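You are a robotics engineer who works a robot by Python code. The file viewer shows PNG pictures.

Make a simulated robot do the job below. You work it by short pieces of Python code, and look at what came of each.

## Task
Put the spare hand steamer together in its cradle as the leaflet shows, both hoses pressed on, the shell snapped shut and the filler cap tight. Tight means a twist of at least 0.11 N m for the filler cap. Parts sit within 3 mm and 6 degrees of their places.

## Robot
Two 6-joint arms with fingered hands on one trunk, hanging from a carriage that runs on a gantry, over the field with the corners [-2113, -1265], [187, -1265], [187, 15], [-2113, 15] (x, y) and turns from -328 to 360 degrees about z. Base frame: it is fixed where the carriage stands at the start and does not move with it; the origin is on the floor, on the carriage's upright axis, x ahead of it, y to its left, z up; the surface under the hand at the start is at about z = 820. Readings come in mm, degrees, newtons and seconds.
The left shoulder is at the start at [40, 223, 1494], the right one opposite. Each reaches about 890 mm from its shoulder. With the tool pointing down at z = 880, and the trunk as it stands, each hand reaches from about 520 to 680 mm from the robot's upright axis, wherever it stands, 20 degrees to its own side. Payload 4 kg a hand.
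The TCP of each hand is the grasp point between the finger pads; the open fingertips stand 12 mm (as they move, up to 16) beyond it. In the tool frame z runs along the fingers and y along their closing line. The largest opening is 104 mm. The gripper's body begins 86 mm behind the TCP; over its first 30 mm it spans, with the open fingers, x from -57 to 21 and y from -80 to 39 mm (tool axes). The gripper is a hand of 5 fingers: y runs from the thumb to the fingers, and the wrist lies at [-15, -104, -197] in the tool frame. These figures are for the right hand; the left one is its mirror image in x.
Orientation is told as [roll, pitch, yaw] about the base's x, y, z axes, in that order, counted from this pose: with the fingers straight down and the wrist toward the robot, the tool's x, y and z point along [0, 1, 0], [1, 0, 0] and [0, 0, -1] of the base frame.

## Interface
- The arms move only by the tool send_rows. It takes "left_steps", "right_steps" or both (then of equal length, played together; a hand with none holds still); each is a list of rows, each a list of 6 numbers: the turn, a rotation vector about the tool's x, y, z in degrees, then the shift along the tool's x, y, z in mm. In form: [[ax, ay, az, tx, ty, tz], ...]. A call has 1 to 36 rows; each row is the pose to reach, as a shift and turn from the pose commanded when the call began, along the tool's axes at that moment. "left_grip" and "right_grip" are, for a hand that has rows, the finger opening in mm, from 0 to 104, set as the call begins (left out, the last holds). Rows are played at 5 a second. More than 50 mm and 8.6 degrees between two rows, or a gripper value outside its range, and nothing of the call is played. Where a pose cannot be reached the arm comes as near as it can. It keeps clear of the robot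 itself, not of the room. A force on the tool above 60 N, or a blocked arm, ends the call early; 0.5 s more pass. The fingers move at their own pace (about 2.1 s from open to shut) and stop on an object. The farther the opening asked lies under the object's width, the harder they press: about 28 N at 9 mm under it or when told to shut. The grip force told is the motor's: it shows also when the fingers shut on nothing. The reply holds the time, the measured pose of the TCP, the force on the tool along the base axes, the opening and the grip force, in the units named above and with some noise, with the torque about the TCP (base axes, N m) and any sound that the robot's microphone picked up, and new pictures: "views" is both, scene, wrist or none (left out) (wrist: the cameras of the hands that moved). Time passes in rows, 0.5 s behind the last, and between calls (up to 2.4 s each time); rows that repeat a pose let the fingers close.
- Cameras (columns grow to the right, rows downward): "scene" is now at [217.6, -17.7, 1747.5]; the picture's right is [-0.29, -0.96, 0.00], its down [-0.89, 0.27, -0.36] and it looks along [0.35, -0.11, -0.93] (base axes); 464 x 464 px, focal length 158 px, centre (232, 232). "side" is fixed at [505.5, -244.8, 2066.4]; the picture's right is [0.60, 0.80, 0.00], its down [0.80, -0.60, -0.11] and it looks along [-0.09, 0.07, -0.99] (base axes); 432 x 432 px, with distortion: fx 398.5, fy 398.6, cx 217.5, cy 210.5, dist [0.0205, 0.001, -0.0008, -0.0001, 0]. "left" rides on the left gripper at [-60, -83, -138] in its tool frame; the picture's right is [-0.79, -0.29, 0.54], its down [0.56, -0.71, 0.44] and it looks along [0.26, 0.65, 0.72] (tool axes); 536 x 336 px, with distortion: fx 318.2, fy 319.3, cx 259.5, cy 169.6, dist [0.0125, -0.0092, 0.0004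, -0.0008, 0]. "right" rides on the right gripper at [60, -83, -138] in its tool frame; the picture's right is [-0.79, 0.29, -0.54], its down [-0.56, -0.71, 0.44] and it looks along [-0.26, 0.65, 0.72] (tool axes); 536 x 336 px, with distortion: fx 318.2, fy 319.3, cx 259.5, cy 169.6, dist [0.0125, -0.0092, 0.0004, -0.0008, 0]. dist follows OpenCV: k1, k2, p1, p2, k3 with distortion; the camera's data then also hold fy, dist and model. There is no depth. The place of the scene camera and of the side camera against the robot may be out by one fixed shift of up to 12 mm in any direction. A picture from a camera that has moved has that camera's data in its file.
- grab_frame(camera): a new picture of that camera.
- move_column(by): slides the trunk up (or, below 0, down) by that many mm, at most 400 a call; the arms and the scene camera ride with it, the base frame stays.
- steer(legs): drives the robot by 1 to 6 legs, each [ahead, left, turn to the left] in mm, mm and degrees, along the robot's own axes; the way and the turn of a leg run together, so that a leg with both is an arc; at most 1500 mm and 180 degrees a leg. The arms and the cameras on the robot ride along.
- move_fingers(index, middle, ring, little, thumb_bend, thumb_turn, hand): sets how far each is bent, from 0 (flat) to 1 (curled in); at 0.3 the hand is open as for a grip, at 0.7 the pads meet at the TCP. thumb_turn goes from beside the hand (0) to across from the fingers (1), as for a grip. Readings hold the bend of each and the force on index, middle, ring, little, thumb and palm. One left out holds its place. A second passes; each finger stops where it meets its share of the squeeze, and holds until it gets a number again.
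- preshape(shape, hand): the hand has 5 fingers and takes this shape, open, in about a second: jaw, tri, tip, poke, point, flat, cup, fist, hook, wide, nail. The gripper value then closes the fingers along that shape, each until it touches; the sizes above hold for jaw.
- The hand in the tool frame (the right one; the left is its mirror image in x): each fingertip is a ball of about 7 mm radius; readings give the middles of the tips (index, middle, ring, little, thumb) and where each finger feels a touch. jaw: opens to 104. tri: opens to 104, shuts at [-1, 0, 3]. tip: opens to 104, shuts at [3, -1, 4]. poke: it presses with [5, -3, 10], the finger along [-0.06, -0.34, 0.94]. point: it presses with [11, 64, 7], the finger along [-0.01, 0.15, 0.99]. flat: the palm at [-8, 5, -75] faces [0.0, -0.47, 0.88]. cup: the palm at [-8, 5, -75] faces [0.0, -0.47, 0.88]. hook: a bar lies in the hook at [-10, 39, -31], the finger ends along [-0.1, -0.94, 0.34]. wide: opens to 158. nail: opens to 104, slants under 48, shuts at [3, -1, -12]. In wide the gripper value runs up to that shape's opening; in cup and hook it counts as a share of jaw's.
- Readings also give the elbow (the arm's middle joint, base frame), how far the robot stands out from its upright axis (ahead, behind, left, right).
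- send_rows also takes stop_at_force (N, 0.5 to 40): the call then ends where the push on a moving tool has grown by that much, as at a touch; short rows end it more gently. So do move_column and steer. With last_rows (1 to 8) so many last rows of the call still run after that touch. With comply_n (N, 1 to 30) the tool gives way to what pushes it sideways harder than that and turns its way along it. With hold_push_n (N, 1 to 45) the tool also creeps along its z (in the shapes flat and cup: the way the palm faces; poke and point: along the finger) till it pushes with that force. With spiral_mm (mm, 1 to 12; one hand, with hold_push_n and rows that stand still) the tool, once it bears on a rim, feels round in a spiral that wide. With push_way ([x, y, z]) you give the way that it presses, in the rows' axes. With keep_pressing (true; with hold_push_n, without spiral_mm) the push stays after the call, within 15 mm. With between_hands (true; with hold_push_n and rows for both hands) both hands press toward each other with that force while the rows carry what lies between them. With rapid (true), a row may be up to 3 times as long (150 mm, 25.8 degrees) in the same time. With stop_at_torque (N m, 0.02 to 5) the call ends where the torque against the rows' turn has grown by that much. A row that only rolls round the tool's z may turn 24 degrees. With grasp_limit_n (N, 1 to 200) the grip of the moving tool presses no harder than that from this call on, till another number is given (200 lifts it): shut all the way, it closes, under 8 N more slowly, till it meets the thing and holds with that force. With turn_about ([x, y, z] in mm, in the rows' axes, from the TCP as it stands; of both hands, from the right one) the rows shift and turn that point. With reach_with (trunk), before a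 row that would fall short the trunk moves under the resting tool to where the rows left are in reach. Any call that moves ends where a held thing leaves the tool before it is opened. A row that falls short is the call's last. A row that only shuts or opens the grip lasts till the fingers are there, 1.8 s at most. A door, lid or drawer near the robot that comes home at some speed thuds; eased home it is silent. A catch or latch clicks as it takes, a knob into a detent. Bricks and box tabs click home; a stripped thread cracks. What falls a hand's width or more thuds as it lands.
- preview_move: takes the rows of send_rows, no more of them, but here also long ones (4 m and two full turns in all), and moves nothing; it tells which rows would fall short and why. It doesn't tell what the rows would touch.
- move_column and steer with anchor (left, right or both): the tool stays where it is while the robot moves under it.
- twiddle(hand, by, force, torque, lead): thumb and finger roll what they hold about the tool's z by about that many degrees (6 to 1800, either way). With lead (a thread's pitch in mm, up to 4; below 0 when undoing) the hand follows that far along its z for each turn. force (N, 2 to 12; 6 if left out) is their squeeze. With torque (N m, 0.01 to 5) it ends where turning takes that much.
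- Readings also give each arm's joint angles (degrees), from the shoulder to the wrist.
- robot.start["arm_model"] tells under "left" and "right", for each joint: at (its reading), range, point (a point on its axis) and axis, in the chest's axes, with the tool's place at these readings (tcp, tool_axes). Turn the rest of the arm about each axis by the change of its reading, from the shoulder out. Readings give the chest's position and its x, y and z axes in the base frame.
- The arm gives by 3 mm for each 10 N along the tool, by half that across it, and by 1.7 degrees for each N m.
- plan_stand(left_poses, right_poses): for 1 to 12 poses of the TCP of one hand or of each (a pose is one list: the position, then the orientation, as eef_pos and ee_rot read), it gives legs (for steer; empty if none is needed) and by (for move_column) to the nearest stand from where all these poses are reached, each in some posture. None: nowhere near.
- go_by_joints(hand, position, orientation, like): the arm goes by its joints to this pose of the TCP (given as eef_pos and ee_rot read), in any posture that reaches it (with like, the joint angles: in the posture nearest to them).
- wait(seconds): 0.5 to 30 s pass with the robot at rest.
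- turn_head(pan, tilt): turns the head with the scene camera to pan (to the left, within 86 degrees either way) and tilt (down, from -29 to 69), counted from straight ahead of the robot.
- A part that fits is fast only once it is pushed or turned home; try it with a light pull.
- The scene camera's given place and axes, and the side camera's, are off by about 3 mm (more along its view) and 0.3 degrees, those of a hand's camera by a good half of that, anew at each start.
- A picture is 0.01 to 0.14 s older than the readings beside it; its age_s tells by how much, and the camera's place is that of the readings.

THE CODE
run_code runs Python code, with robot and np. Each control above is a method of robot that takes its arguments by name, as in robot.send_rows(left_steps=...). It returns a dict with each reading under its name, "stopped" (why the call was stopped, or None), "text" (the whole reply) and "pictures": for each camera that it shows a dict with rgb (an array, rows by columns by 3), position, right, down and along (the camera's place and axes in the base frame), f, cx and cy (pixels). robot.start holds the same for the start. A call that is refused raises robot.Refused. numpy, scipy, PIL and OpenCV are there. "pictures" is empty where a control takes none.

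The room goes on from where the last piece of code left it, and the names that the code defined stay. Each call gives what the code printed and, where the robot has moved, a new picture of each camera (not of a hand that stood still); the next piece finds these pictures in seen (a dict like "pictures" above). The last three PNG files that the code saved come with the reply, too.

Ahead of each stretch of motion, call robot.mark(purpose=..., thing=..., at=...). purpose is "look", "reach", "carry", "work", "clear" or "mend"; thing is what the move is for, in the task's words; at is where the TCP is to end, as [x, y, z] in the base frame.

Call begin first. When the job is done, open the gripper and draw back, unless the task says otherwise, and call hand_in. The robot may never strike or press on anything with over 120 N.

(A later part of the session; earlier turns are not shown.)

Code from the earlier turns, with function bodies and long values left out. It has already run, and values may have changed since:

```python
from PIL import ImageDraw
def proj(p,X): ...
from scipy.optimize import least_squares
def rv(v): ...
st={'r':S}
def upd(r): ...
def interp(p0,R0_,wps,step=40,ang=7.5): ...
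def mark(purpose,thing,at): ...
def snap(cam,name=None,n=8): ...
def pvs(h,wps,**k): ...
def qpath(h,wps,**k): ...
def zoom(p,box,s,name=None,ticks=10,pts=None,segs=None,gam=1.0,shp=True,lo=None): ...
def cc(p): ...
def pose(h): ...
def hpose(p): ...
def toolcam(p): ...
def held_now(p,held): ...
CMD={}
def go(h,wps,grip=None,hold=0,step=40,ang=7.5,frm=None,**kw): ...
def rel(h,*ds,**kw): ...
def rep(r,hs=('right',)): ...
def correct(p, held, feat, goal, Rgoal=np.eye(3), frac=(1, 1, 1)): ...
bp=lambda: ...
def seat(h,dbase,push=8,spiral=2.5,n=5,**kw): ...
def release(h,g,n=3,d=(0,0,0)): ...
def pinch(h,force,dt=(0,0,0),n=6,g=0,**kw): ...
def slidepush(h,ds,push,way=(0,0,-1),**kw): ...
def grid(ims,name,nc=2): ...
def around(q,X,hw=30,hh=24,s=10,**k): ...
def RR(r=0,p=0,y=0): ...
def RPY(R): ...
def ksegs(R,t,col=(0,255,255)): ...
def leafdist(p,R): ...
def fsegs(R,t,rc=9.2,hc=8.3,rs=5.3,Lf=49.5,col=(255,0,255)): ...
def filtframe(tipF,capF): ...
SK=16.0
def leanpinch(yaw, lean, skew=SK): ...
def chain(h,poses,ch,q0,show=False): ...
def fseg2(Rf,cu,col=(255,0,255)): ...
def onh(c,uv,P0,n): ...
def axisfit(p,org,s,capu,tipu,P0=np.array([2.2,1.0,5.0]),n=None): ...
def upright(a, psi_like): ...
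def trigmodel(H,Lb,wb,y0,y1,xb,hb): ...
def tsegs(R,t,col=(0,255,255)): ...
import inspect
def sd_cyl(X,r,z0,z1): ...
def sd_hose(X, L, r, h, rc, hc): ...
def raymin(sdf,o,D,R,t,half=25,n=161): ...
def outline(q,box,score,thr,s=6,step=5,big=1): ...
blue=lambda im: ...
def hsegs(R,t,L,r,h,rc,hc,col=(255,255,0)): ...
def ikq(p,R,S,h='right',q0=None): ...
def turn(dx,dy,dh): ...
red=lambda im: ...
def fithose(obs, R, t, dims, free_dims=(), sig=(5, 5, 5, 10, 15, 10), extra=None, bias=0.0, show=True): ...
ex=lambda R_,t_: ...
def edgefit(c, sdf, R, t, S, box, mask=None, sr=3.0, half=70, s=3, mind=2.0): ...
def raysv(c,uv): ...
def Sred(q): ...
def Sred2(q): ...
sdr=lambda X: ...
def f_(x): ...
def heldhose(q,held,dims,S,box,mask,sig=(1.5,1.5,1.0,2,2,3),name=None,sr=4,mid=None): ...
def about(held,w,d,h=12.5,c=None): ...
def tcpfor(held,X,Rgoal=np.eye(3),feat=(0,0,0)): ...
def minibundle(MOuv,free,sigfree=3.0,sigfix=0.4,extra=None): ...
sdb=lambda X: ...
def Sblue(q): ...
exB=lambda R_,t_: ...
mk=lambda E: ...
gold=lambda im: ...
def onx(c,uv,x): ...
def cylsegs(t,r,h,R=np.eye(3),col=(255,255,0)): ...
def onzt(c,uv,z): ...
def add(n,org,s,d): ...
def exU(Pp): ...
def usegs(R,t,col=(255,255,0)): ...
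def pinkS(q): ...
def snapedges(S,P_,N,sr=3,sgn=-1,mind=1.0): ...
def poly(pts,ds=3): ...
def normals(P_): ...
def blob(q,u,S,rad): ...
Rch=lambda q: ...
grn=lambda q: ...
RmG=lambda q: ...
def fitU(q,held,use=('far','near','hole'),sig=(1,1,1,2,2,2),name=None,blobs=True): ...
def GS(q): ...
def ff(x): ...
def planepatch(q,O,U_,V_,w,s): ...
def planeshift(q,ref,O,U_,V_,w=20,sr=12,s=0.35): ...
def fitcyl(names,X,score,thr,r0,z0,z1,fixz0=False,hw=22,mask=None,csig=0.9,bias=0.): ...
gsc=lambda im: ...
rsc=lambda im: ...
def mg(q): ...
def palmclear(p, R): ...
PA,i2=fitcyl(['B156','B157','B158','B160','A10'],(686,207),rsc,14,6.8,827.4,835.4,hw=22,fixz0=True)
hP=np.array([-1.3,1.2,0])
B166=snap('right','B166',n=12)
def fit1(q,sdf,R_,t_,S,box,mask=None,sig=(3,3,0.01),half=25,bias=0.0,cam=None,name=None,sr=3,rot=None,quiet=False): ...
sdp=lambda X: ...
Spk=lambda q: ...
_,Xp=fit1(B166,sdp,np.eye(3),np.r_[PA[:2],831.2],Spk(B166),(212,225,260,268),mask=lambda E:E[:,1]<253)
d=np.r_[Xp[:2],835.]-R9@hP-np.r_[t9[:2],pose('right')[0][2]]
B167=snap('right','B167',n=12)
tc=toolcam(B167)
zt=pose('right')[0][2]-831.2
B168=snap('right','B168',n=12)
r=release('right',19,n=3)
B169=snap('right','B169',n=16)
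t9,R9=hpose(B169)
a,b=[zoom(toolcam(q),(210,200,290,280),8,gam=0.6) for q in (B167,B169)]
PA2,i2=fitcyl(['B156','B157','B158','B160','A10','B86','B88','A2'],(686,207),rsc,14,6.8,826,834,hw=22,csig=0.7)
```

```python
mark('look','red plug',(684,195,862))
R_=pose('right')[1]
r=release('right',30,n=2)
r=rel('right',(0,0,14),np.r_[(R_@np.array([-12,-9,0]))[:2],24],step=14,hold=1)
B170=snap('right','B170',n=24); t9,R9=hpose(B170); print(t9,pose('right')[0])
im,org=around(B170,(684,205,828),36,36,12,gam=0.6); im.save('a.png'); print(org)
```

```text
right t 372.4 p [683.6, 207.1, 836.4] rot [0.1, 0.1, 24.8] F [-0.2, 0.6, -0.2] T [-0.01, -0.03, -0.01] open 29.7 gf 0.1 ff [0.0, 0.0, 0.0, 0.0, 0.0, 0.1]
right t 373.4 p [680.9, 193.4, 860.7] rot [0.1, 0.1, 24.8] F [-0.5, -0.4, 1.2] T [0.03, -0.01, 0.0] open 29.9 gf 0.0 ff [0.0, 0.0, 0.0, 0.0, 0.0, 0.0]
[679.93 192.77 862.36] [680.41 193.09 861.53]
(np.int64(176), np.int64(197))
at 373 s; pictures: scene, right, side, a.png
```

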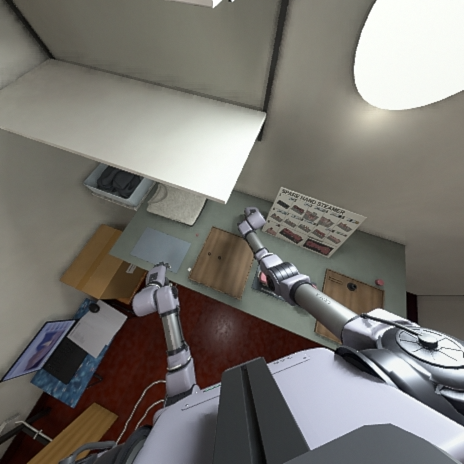

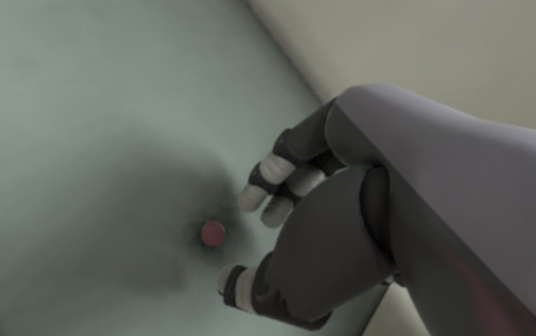

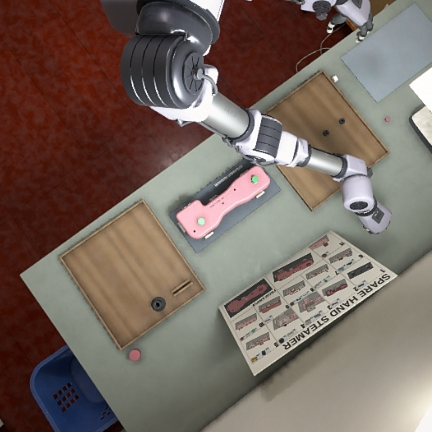

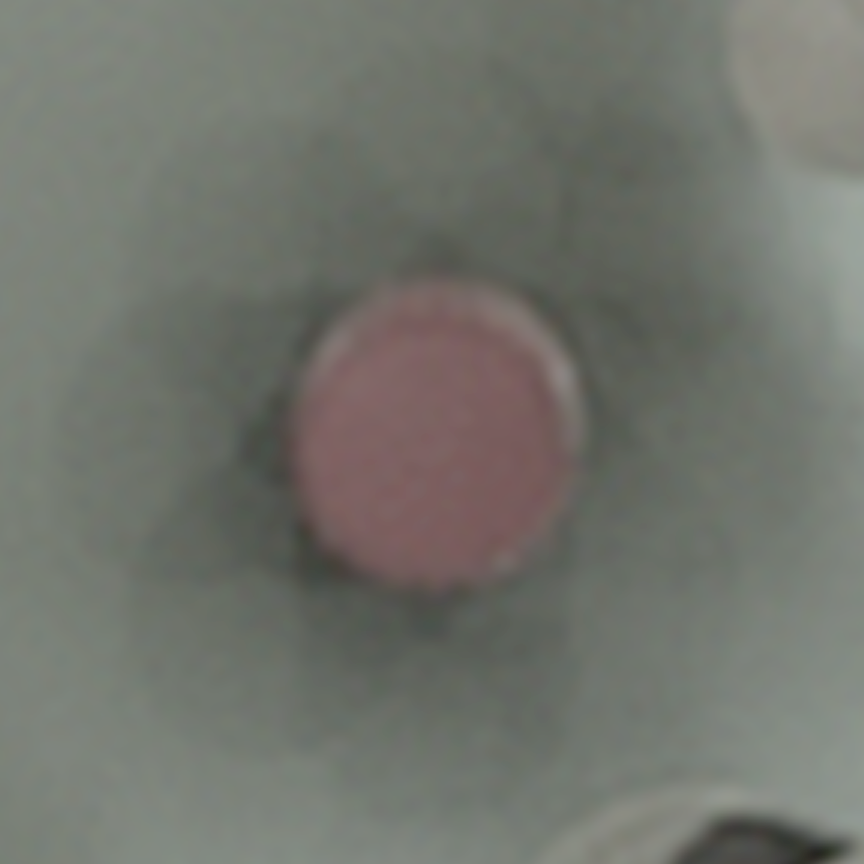

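```python
def edges_col(q,box,mask=None):
    a=q['rgb'].astype(float); return outline(q,box,lambda im:im[...,0]-im[...,1],6.0,step=4)
Ob=[]
for q,box,mask in [(B170,(194,214,232,254),None),(B169,(224,224,264,262),lambda uv:uv[:,1]<251)]:
    uv=edges_col(q,box); uv=uv[mask(uv)] if mask else uv; Ob.append((cc(q),uv,raysv(cc(q),uv),box))
# upright reference for the outline's bias
uvr=edges_col(B167,(224,218,266,258)); uvr=uvr[uvr[:,1]<250]; cr=cc(B167); Dr=raysv(cr,uvr)
def sdplug(X,r=6.65,h=8.0,e=0.8): return sd_cyl(X,r-e,-h/2+e,h/2-e)-e
sr_=least_squares(lambda x:(raymin(sdplug,cr['position'],Dr,np.eye(3),np.array([x[0],x[1],831.2]),half=15)-x[2])/0.3,[685,206.5,0.1],loss='soft_l1'); print('upright',sr_.x)
def axR(tilt,az): return rv(np.array([-np.sin(np.radians(az)),np.cos(np.radians(az)),0])*tilt)
def ff(x):
    R_=axR(x[2],x[3]); z=821.7+(6.65-.8)*np.sin(np.radians(x[2]))+3.2*np.cos(np.radians(x[2]))+.8; t=np.array([x[0],x[1],z]); out=[]
    for i,(c,uv,D,_) in enumerate(Ob): out.append((raymin(sdplug,c['position'],D,R_,t+(x[5:8] if i else 0),half=15)-x[4])/0.25)
    return np.concatenate(out+[[(x[4]-sr_.x[2])/0.15],x[5:8]/1.2])
for g in ([682,203,42,200],[682,203,55,215],[682,203,35,180]):
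    s=least_squares(ff,np.r_[g,0.1,0.01,0.01,0.01],loss='soft_l1'); print(s.x.round(2),round(s.cost,1),np.sqrt(np.diag(np.linalg.pinv(s.jac.T@s.jac)))[:4].round(1))
x=s.x; Rq=axR(x[2],x[3]); tq=np.array([x[0],x[1],821.7+5.85*np.sin(np.radians(x[2]))+3.2*np.cos(np.radians(x[2]))+.8]); print(tq)
ims=[]
for i,(c,uv,D,box) in enumerate(Ob):
    t=tq+(x[5:8] if i else 0); im=zoom(c,box,14,gam=0.6,segs=cylsegs(t-Rq[:,2]*4,6.65,8,R=Rq)+cylsegs(t-Rq[:,2]*9.4,2.5,5.4,R=Rq)); d_=ImageDraw.Draw(im)
    for u in (uv-box[:2])*14: d_.ellipse((u[0]-1,u[1]-1,u[0]+1,u[1]+1),fill=(0,0,255))
    ims.append(im)
grid(ims,'a.png')
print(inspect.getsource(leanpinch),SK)
```

```text
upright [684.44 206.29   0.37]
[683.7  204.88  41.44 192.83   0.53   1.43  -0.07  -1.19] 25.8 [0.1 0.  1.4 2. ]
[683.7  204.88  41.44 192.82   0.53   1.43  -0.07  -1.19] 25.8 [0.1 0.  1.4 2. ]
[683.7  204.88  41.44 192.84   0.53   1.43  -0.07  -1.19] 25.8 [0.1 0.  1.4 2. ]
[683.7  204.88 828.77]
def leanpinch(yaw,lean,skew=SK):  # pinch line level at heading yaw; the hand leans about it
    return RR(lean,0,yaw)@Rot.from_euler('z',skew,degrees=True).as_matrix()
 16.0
at 373 s; pictures: a.png
```

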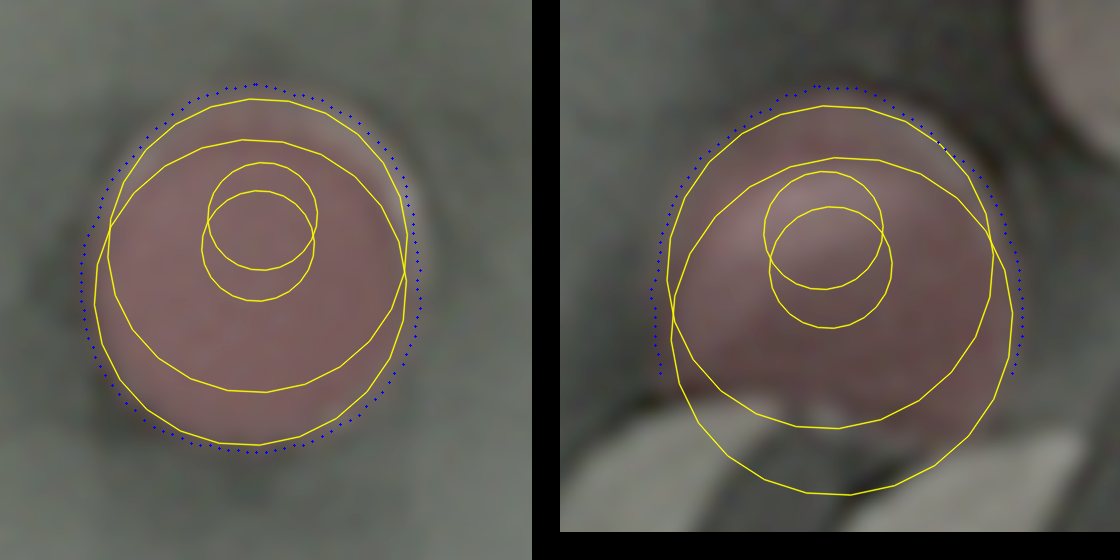

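```python
azq=192.8; tl=41.4; axq=Rq[:,2]; print(axq)
Rg=leanpinch(azq-90,-tl,17); print(Rg.round(2),RPY(Rg))
cT=np.array([3.2,0,3.4]); pg=tq+axq*1.4-Rg@cT; print(pg,palmclear(pg,Rg),leafdist(pg,Rg))
p0,R_=pose('right')
wps=[(pg+axq*45+[0,0,5],Rg),(pg+axq*22,Rg),(pg,Rg)]
print([palmclear(p_,R__) for p_,R__ in interp(p0,R_,wps,40,7.5)])
print([min(leafdist(p_,R__)) for p_,R__ in interp(p0,R_,wps,40,7.5)])
print(pvs('right',wps)); qpath('right',wps,step=40,ang=10)
```

```text
[-0.65 -0.15  0.75]
[[-0.76  0.    0.64]
 [ 0.13  0.98  0.15]
 [-0.63  0.19 -0.75]] [-40.13 -11.15  89.88]
[683.05 203.77 834.39] 61.9 [129, 135, 139, 138, 125, 43, 114, 91, 98]
[np.float64(62.1), np.float64(67.4), np.float64(72.6), np.float64(77.8), np.float64(82.7), np.float64(87.3), np.float64(91.5), np.float64(95.2), np.float64(98.5), np.float64(101.2), np.float64(80.0), np.float64(61.9)]
[44, 48, 52, 56, 60, 63, 65, 68, 69, 71, 54, 43]
every row is in reach
   [677. 194. 863.] [ 21.  -6.  44. -28. -28.  25.] 0.0
   [674. 194. 864.] [ 19.  -6.  47. -28. -24.  17.] 0.0
   [671. 195. 866.] [ 17.  -6.  49. -26. -19.   7.] 0.0
   [667. 195. 867.] [ 15.  -6.  52. -21. -16.  -6.] 0.0
   [664. 196. 869.] [ 13.  -6.  55.  -9. -14. -26.] 0.0
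   [661. 196. 870.] [ 11.  -6.  60.   8. -15. -50.] 0.0
   [657. 197. 872.] [ 10.  -5.  64.  24. -17. -73.] 0.0
   [654. 197. 873.] [  9.  -3.  67.  39. -19. -93.] 0.0
   [669. 201. 851.] [  14.   -1.   57.   52.  -17. -106.] 0.0
   [683. 204. 834.] [  20.    2.   45.   72.  -16. -124.] 0.0
at 373 s; pictures: scene, side
```

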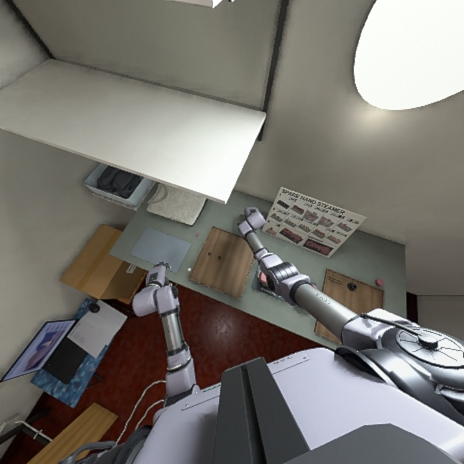

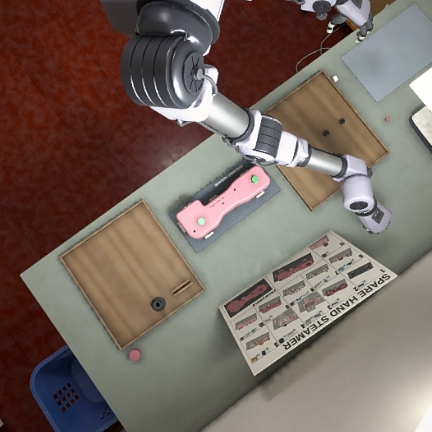

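```python
mark('mend','red plug',pg)
r=upd(robot.preshape(shape='tip',hand='right')); CMD.pop('right',None)
r=go('right',[(pg+axq*40+[0,0,5],Rg),(pg+axq*20,Rg,20)],grip=26,hold=1,ang=7); print(r['right_fingertips'])
B171=snap('right','B171',n=24); t9,R9=hpose(B171); print(t9,pose('right')[0],pg+axq*20)
def plugsegs(t,R,col=(255,255,0)): return cylsegs(t-R[:,2]*4,6.65,8,R=R,col=col)+cylsegs(t-R[:,2]*7.8,2.5,3.8,R=R,col=col)
zoom(cc(B171),(180,190,300,310),8,'a.png',gam=0.7,segs=plugsegs(tq,Rq))
```

```text
right t 377.5 p [669.8, 202.4, 849.0] rot [-40.3, -11.0, 90.0] F [-0.1, -0.3, 0.1] T [-0.01, 0.02, -0.02] open 25.6 gf 0.0 ff [0.1, 0.1, 0.0, 0.0, 0.0, 0.0]
[[6.6, 18.3, 3.4], [-10.2, -4.5, -46.8], [-26.6, -7.1, -56.2], [-41.3, -9.8, -62.1], [-0.3, -21.9, 3.2]]
[668.32 200.1  848.77] [669.06 201.25 848.89] [670.14 200.83 849.39]
at 377 s; pictures: scene, right, side, a.png
```

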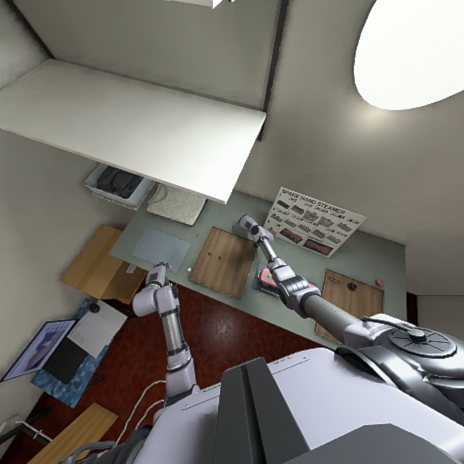

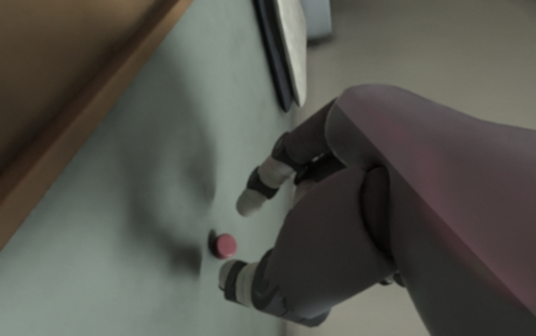

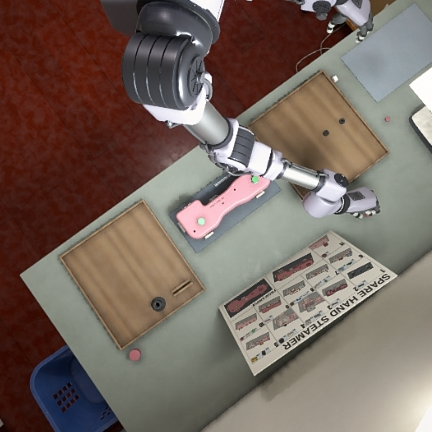

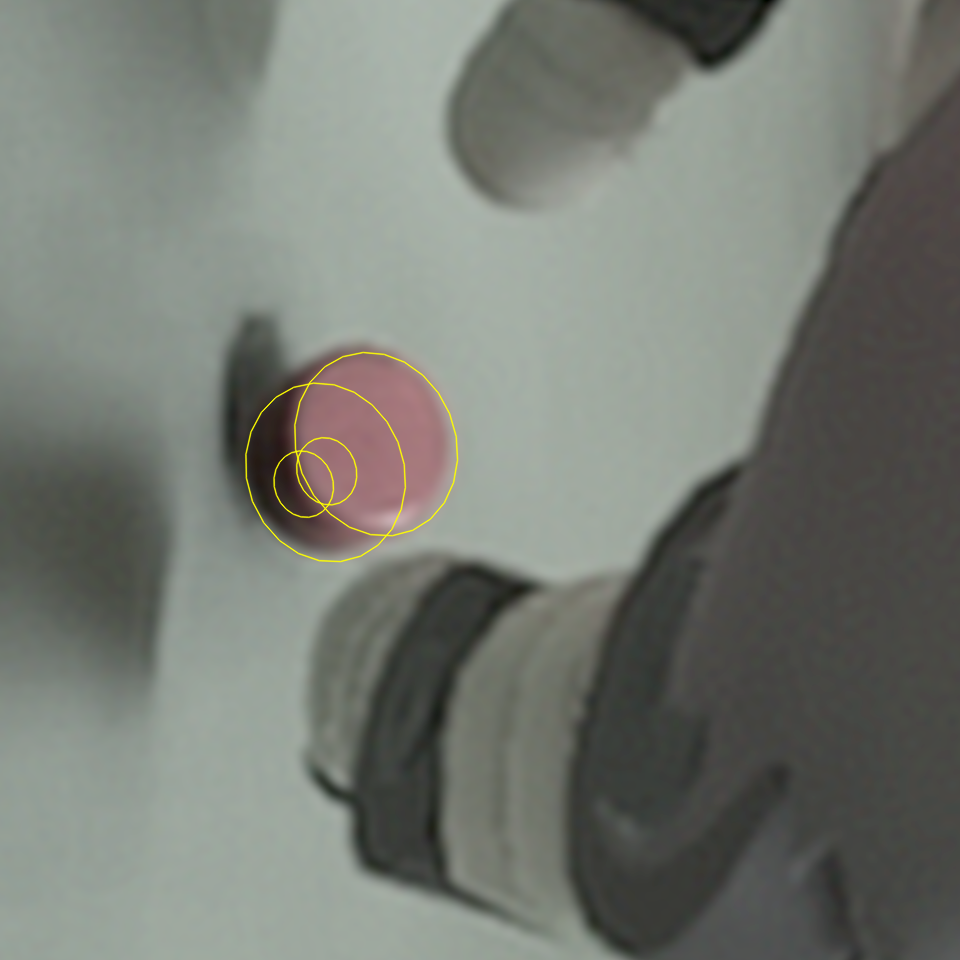

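```python
sdq=lambda X:sdplug(X)
_,tq1=fit1(B171,sdq,Rq,tq,Spk(B171),(205,225,245,265),sig=(1,1,0.8),mask=lambda E:E[:,0]>214,half=15)
cT=np.array([3.0,-0.8,3.4]); d=tq1+axq*1.0-R9@cT-t9; print(d)
r=rel('right',d+axq*9,d+axq*3,grip=22,step=7,hold=1)
B172=snap('right','B172',n=16); t9,R9=hpose(B172); print(t9,pose('right')[0],r['right_fingertips'])
_,tq2=fit1(B172,sdq,Rq,tq1,Spk(B172),(215,215,265,262),sig=(1,1,0.8),mask=lambda E:(E[:,0]>228)&(E[:,1]<254),half=15); print('head centre in tool',R9.T@(tq2-t9))
zoom(cc(B172),(190,190,300,300),8,'a.png',gam=0.7,segs=plugsegs(tq2,Rq))
```

```text
shift [-0.19  0.52 -0.06 -0.4   0.    0.    0.  ] t [683.51 205.4  828.71] n 43 rms 0.54
[ 14.64   5.07 -14.71]
right t 378.4 p [682.6, 205.9, 836.2] rot [-40.4, -10.9, 90.0] F [0.0, 0.4, 1.4] T [-0.01, -0.03, 0.0] open 21.2 gf 0.1 ff [0.1, 0.1, 0.1, 0.0, 1.2, 0.0]
[681.23 205.43 836.63] [681.91 205.66 836.41] [[6.5, 17.2, 4.2], [-10.2, -4.5, -46.8], [-25.9, -6.3, -54.8], [-41.6, -8.4, -61.5], [0.5, -19.0, 2.9]]
shift [ 0.2   0.47  0.46 -0.4   0.    0.    0.  ] t [683.71 205.86 829.17] n 43 rms 0.57
head centre in tool [ 2.89 -1.03  7.25]
at 378 s; pictures: scene, right, side, a.png
```

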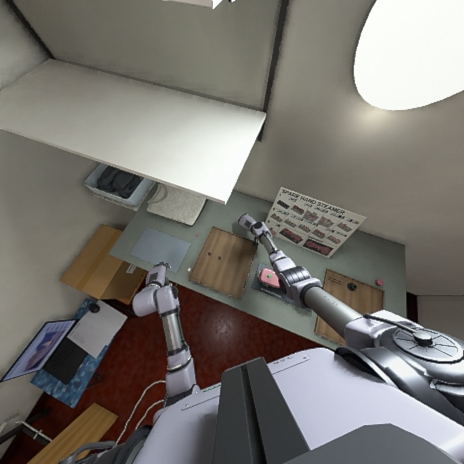

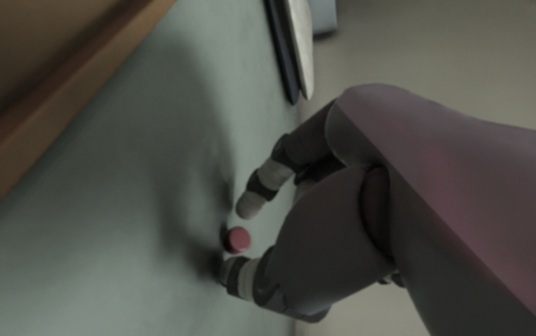

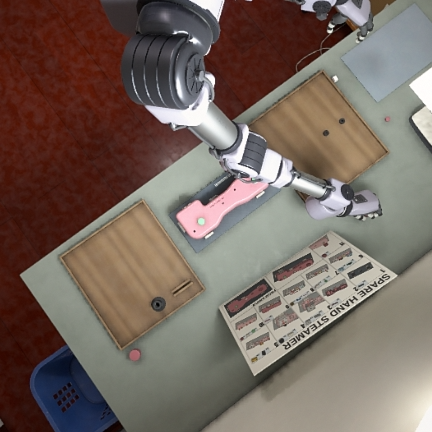

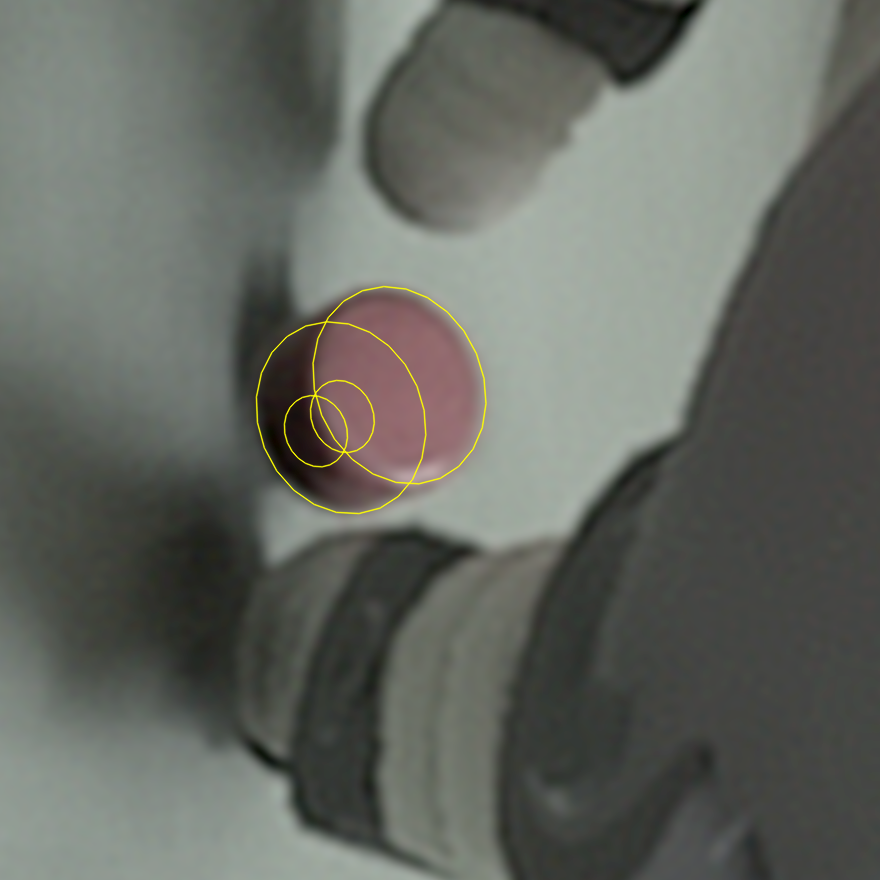

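```python
import inspect
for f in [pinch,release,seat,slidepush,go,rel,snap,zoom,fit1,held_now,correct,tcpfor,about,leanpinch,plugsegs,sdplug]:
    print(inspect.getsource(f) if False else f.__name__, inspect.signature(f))
print(pose('right'))
print(tq2,axq)
```

```text
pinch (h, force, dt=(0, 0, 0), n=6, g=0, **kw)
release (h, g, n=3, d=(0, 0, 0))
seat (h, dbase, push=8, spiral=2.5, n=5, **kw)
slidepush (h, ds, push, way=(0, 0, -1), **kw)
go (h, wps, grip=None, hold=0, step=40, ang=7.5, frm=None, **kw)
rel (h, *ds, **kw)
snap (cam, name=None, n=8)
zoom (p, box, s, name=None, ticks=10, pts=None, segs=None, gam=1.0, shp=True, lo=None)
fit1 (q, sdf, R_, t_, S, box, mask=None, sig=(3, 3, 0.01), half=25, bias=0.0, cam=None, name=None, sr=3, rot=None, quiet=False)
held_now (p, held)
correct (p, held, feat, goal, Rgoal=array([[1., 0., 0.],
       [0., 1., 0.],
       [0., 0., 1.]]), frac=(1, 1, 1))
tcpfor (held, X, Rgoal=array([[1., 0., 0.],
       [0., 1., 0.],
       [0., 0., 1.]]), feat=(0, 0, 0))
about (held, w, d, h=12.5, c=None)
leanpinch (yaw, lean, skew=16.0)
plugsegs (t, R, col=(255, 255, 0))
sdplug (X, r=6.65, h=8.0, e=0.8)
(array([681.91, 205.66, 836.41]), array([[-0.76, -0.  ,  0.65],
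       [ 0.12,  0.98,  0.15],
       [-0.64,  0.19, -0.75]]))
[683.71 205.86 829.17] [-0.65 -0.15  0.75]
at 378 s; pictures: none, as the robot has not moved
```

```python
B173=snap('right','B173')
print(type(B173), B173.keys() if isinstance(B173,dict) else '')
c=B173
print(proj(c,tq2))
u,v=np.array(proj(c,tq2)).ravel()[:2]
zoom(c,(int(u-70),int(v-55),int(u+70),int(v+55)),7,'z1',segs=plugsegs(tq2,Rq))
zoom(c,(int(u-70),int(v-55),int(u+70),int(v+55)),7,'z2')
print(st.keys() if hasattr(st,'keys') else st)
```

```text
<class 'dict'> dict_keys(['position', 'right', 'down', 'along', 'f', 'cx', 'cy', 'fy', 'dist', 'model', 'age_s', 'rgb', 'cam', 'name', 'rd'])
[240.21 238.43]
Traceback (most recent call last):
  File "code312", line 6, in <module>
    zoom(c,(int(u-70),int(v-55),int(u+70),int(v+55)),7,'z1',segs=plugsegs(tq2,Rq))
    ~~~~^^^^^^^^^^^^^^^^^^^^^^^^^^^^^^^^^^^^^^^^^^^^^^^^^^^^^^^^^^^^^^^^^^^^^^^^^^
  File "code20", line 19, in zoom
    if name: im.save(name)
             ~~~~~~~^^^^^^
ValueError: unknown file extension:
at 378 s; pictures: none, as the robot has not moved
```

```python
zoom(c,(int(u-70),int(v-55),int(u+70),int(v+55)),7,'z1.png',segs=plugsegs(tq2,Rq))
zoom(c,(int(u-70),int(v-55),int(u+70),int(v+55)),7,'z2.png')
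print(c['rd'].keys())
print(c['rd'].get('text',''))
```

```text
dict_keys(['stopped', 'time_s', 'left_eef_pos', 'left_ee_rot', 'left_contact_force', 'left_torque', 'left_opening', 'left_grasp_force', 'left_shape', 'left_bend', 'left_finger forces', 'left_fingertips', 'left_joint angles', 'left_elbow', 'right_eef_pos', 'right_ee_rot', 'right_contact_force', 'right_torque', 'right_opening', 'right_grasp_force', 'right_shape', 'right_bend', 'right_finger forces', 'right_fingertips', 'right_touch', 'right_joint angles', 'right_elbow', "right joints allow a turn about the tool's z of", 'trunk travel left (down, up)', 'robot x, y, heading', 'stands out', 'chest position', 'chest axes', 'head pan, tilt'])
at 378 s; pictures: z1.png, z2.png
```

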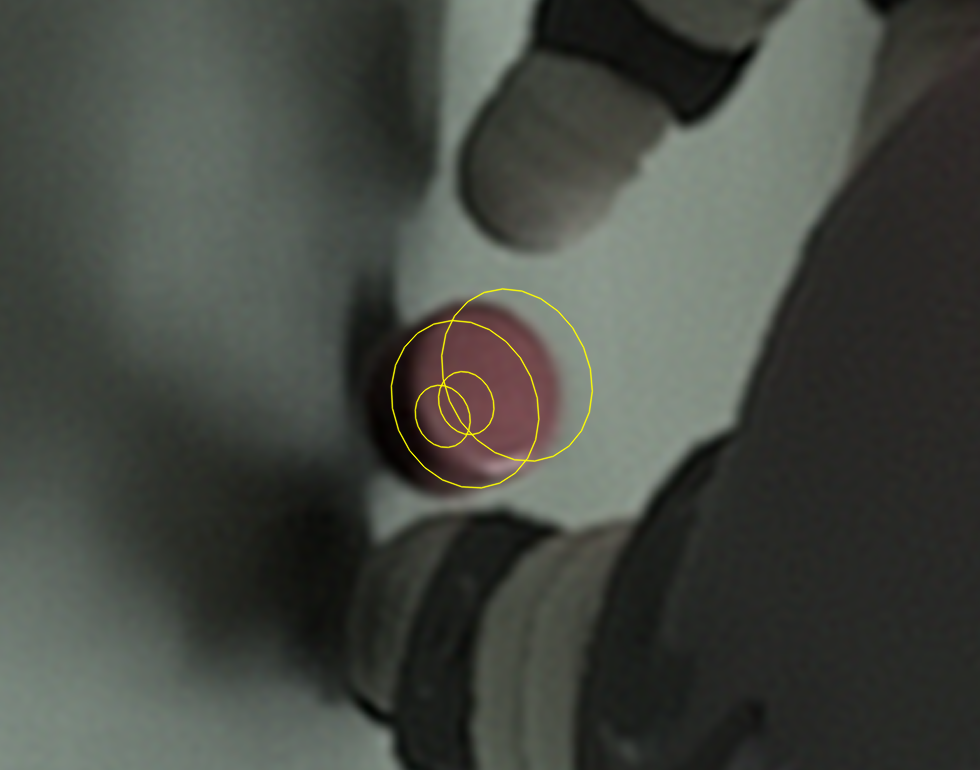

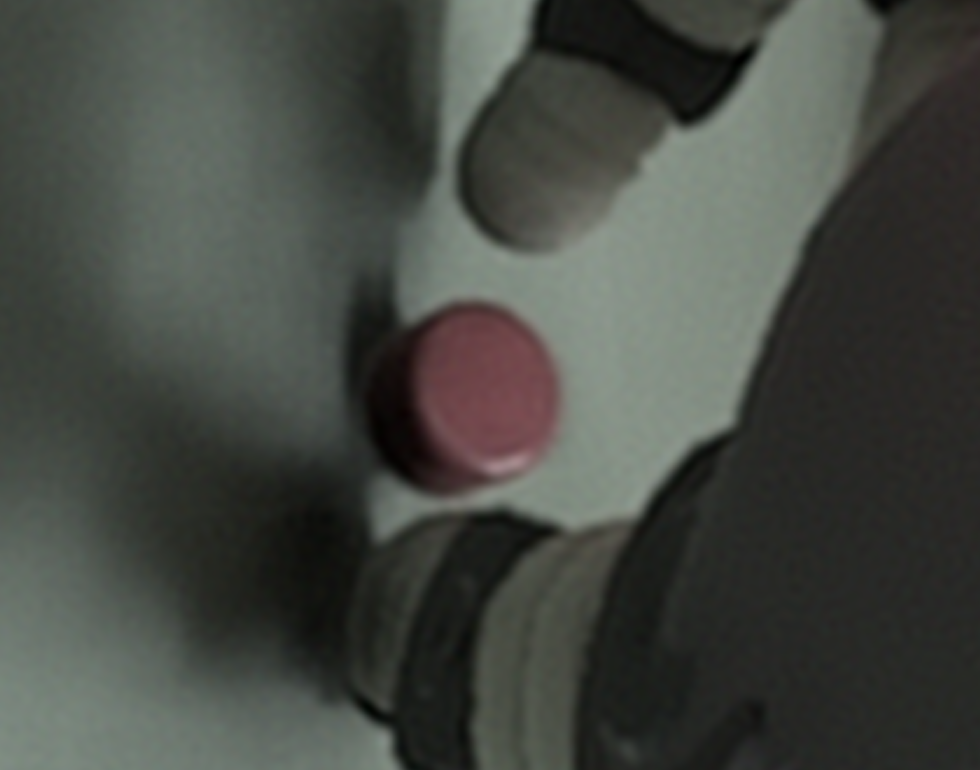

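```python
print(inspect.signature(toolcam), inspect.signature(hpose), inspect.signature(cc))
ct=toolcam(c)
print(ct['position'],ct['along'])
p_,R_=pose('right')
Rt_=R_.T@Rq
print(Rt_)
tt=np.array([2.9,-1.0,7.25])
print(proj(ct,tt))
zoom(ct,(int(u-70),int(v-55),int(u+70),int(v+55)),7,'z1.png',segs=plugsegs(tt,Rt_))
rd=c['rd']
for k in rd:
    if k.startswith('right'): print(k,rd[k])
```

```text
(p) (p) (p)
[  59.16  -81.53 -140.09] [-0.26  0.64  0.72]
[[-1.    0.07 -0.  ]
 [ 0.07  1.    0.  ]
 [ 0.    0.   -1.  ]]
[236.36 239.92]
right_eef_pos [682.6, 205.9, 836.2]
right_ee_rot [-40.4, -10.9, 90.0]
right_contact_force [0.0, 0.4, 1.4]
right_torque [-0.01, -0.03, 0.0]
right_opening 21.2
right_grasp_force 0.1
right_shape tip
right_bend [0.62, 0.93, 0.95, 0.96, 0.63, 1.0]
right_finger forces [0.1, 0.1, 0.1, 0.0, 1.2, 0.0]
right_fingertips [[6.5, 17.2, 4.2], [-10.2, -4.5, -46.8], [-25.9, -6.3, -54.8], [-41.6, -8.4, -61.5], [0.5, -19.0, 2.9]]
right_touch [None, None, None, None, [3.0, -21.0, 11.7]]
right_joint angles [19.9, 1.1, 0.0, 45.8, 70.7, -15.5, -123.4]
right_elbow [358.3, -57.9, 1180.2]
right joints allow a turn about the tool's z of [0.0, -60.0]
at 378 s; pictures: z1.png
```

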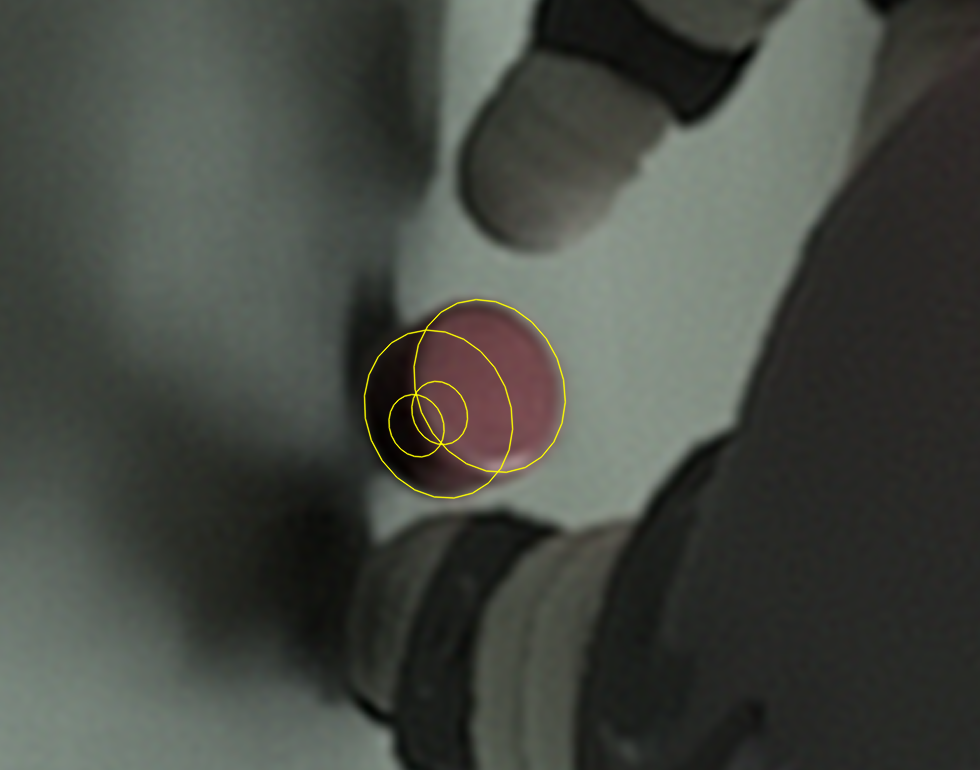

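```python
mark('mend','plug',[683.9,206,834.3])
r=upd(robot.send_rows(right_steps=[[0,0,0,0,-0.3,1.4],[0,0,0,0,-0.5,2.8],[0,0,0,0,-0.5,2.8]],right_grip=17.5))
rep(r) if False else None
B174=snap('right','B174'); c=B174; rd=c['rd']
for k in ['right_eef_pos','right_contact_force','right_opening','right_finger forces','right_fingertips','right_touch']: print(k,rd[k])
ct=toolcam(c)
tt=np.array([2.9,-0.5,4.6])
zoom(ct,(int(u-70),int(v-55),int(u+70),int(v+55)),7,'z1.png',segs=plugsegs(tt,Rt_))
```

```text
right_eef_pos [685.4, 206.7, 832.7]
right_contact_force [-0.5, -0.6, 3.2]
right_opening 17.8
right_finger forces [0.6, 0.0, 0.1, 0.0, 2.6, 0.1]
right_fingertips [[6.7, 13.0, 3.5], [-9.7, -4.3, -53.0], [-25.6, -6.8, -60.5], [-41.6, -8.7, -65.9], [-0.9, -13.0, 2.2]]
right_touch [[5.3, 7.6, 2.5], None, None, None, [3.3, -12.5, 8.7]]
at 379 s; pictures: scene, right, side, z1.png
```

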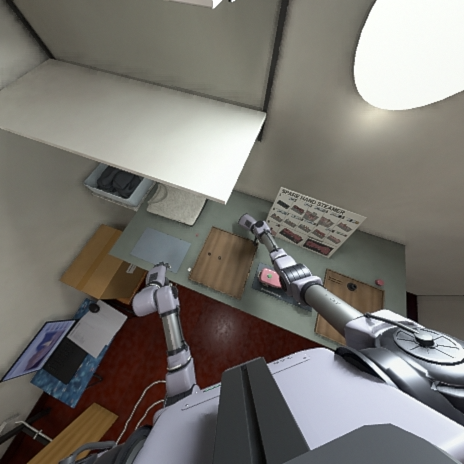

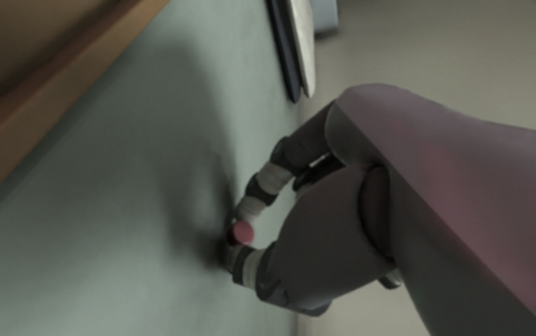

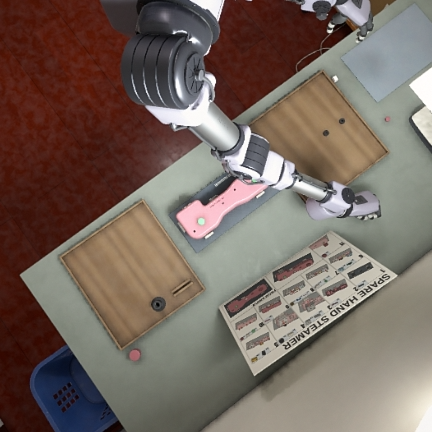

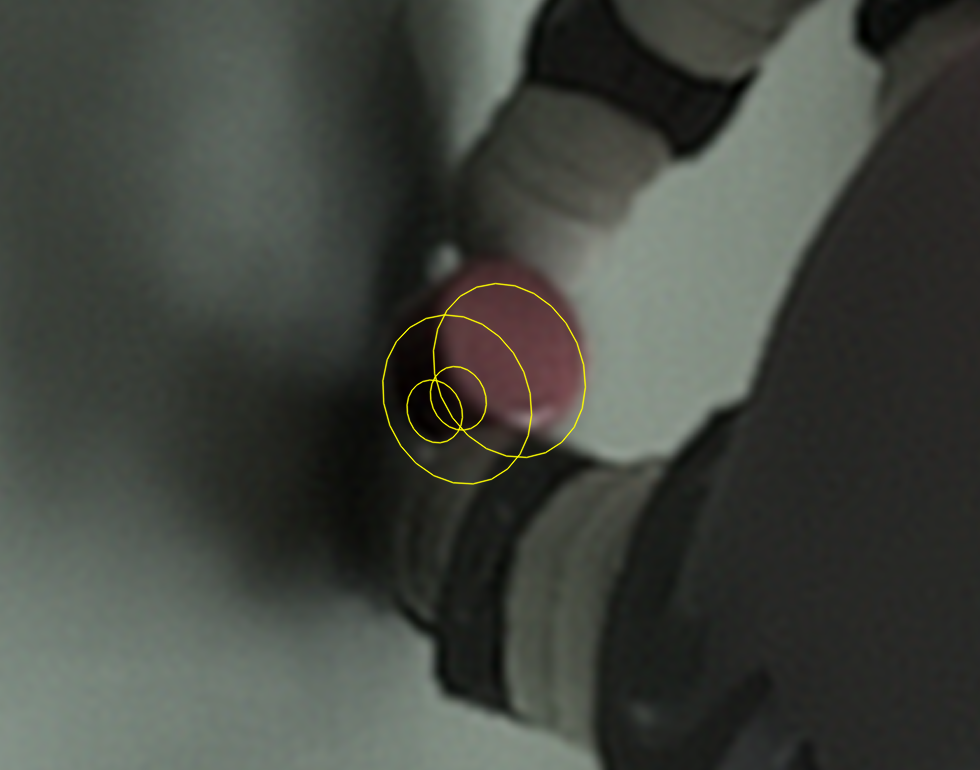

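```python
r=pinch('right',9,n=5)
B175=snap('right','B175'); c=B175; rd=c['rd']
for k in ['right_eef_pos','right_contact_force','right_opening','right_grasp_force','right_finger forces','right_fingertips','right_touch']: print(k,rd[k])
ct=toolcam(c)
tt=np.array([2.9,0.5,4.3])
zoom(ct,(int(u-70),int(v-55),int(u+70),int(v+55)),7,'z1.png',segs=plugsegs(tt,Rt_),gam=0.7)
```

```text
right t 381.0 p [685.5, 206.8, 832.6] rot [-40.3, -11.0, 90.0] F [-0.5, -0.4, 1.8] T [-0.01, 0.0, 0.02] open 11.4 gf 9.2 ff [5.6, 0.0, 0.0, 0.0, 5.6, 0.1]
  tips [[6.6, 12.0, 4.3], [-10.0, -2.3, -57.1], [-27.0, -4.7, -64.0], [-43.1, -7.7, -69.9], [-1.1, -10.7, 2.9]]
right_eef_pos [685.5, 206.8, 832.6]
right_contact_force [-0.5, -0.4, 1.8]
right_opening 11.4
right_grasp_force 9.2
right_finger forces [5.6, 0.0, 0.0, 0.0, 5.6, 0.1]
right_fingertips [[6.6, 12.0, 4.3], [-10.0, -2.3, -57.1], [-27.0, -4.7, -64.0], [-43.1, -7.7, -69.9], [-1.1, -10.7, 2.9]]
right_touch [[6.3, 6.9, 3.6], None, None, None, [0.9, -5.9, 3.0]]
at 381 s; pictures: scene, right, side, z1.png
```

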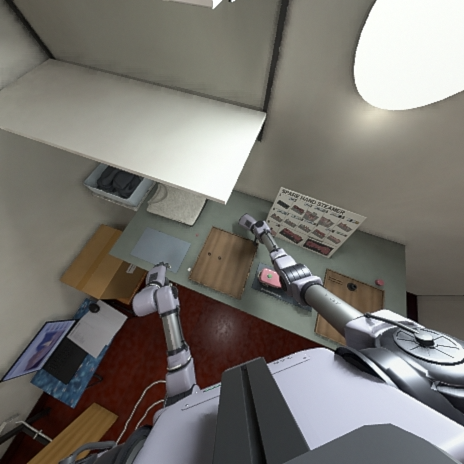

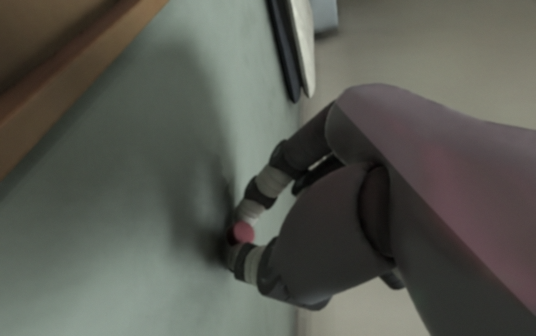

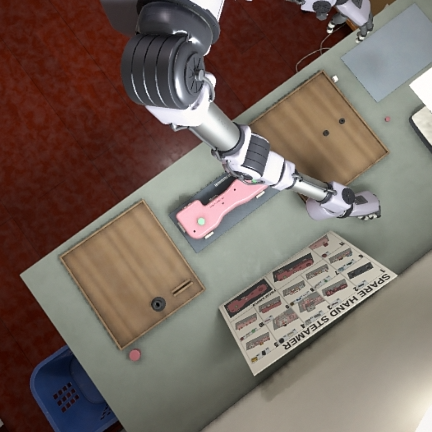

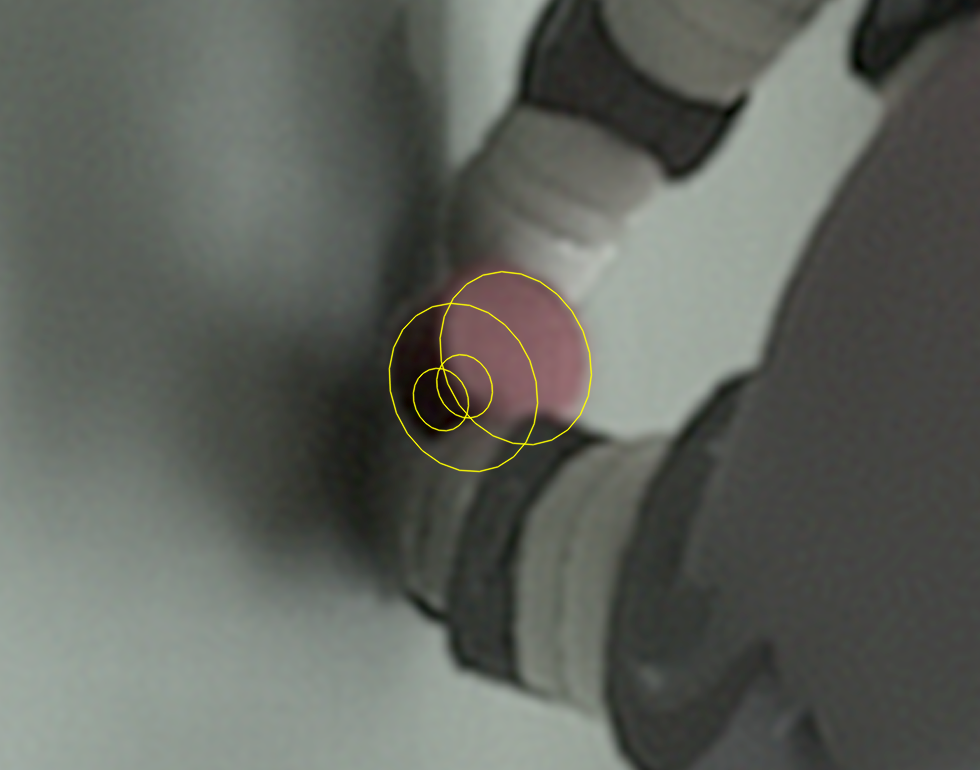

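```python
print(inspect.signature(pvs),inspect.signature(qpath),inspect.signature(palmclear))
from scipy.spatial.transform import Rotation as Rot_, Slerp as Slerp_
p0,Rs=pose('right')
Rf=RR(0,0,-15)
sl=Slerp_([0,1],Rot_.from_matrix([Rs,Rf]))
def Ri(s): return sl([s]).as_matrix()[0]
wps=[(p0+[0,0,14],Rs,8),(np.array([672,200,880.]),Ri(0.08)),(np.array([600,135,925.]),Ri(0.4)),(np.array([480,-70,938.]),Ri(0.8)),(np.array([415,-205,936.]),Ri(1.0))]
for w in wps: print(w[0],RPY(w[1]).round(0) if hasattr(RPY(w[1]),'round') else RPY(w[1]), palmclear(w[0],w[1]))
print(qpath('right',wps) if False else '')
try:
    print(pvs('right',wps))
except Exception as e: print('err',e)
```

```text
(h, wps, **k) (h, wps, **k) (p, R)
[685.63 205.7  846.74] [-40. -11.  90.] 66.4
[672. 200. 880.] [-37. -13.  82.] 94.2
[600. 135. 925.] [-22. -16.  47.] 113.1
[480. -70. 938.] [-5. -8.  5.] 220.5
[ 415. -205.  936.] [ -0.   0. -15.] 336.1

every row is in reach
at 381 s; pictures: scene, side
```

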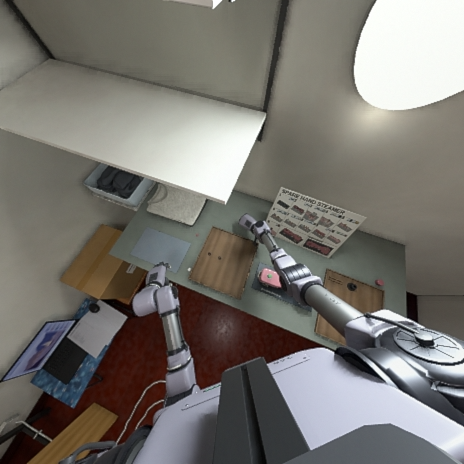

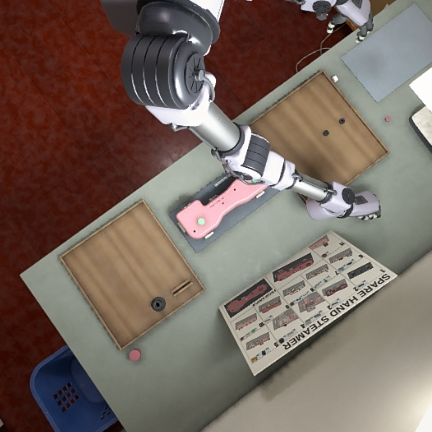

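```python
wps=[(p0+[0,0,14],Rs,8),(np.array([672,200,880.]),Ri(0.08)),(np.array([600,135,925.]),Ri(0.4)),(np.array([480,-70,940.]),Ri(0.8)),(np.array([412,-238,936.]),Ri(1.0)),(np.array([407.2,-257.3,929.]),Ri(1.0),12)]
print(pvs('right',wps))
mark('carry','plug',[407.2,-257.3,929])
r=go('right',wps,hold=1)
B176=snap('right','B176'); c=B176; rd=c['rd']
for k in ['right_eef_pos','right_contact_force','right_opening','right_grasp_force','right_finger forces','right_fingertips','right_touch']: print(k,rd[k])
ct=toolcam(c)
tt=np.array([3.6,0.7,4.2])
zoom(ct,(int(u-70),int(v-55),int(u+70),int(v+55)),7,'z1.png',segs=plugsegs(tt,Rt_),gam=0.8)
```

```text
every row is in reach
right t 383.7 p [572.6, 90.0, 931.0] rot [-17.4, -15.6, 37.0] F [-0.7, -0.4, -0.3] T [0.0, 0.03, 0.03] open 11.9 gf 3.7 ff [5.8, 0.1, 0.0, 0.0, 5.8, 0.0]
  | right hand out of reach, approached as far as the arm can: row 11 (row 11: the arm would meet the robot's body; short by 26.0 mm and 5.0 degrees)
right_eef_pos [572.6, 90.0, 931.0]
right_contact_force [-0.7, -0.4, -0.3]
right_opening 11.9
right_grasp_force 3.7
right_finger forces [5.8, 0.1, 0.0, 0.0, 5.8, 0.0]
right_fingertips [[5.6, 11.3, 2.4], [-9.4, -2.4, -59.0], [-26.6, -4.7, -65.1], [-43.1, -7.7, -69.9], [-1.1, -10.7, 2.9]]
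right_touch [[6.2, 7.6, 3.3], None, None, None, [2.2, -6.1, 2.9]]
at 384 s; pictures: scene, right, side, z1.png
```

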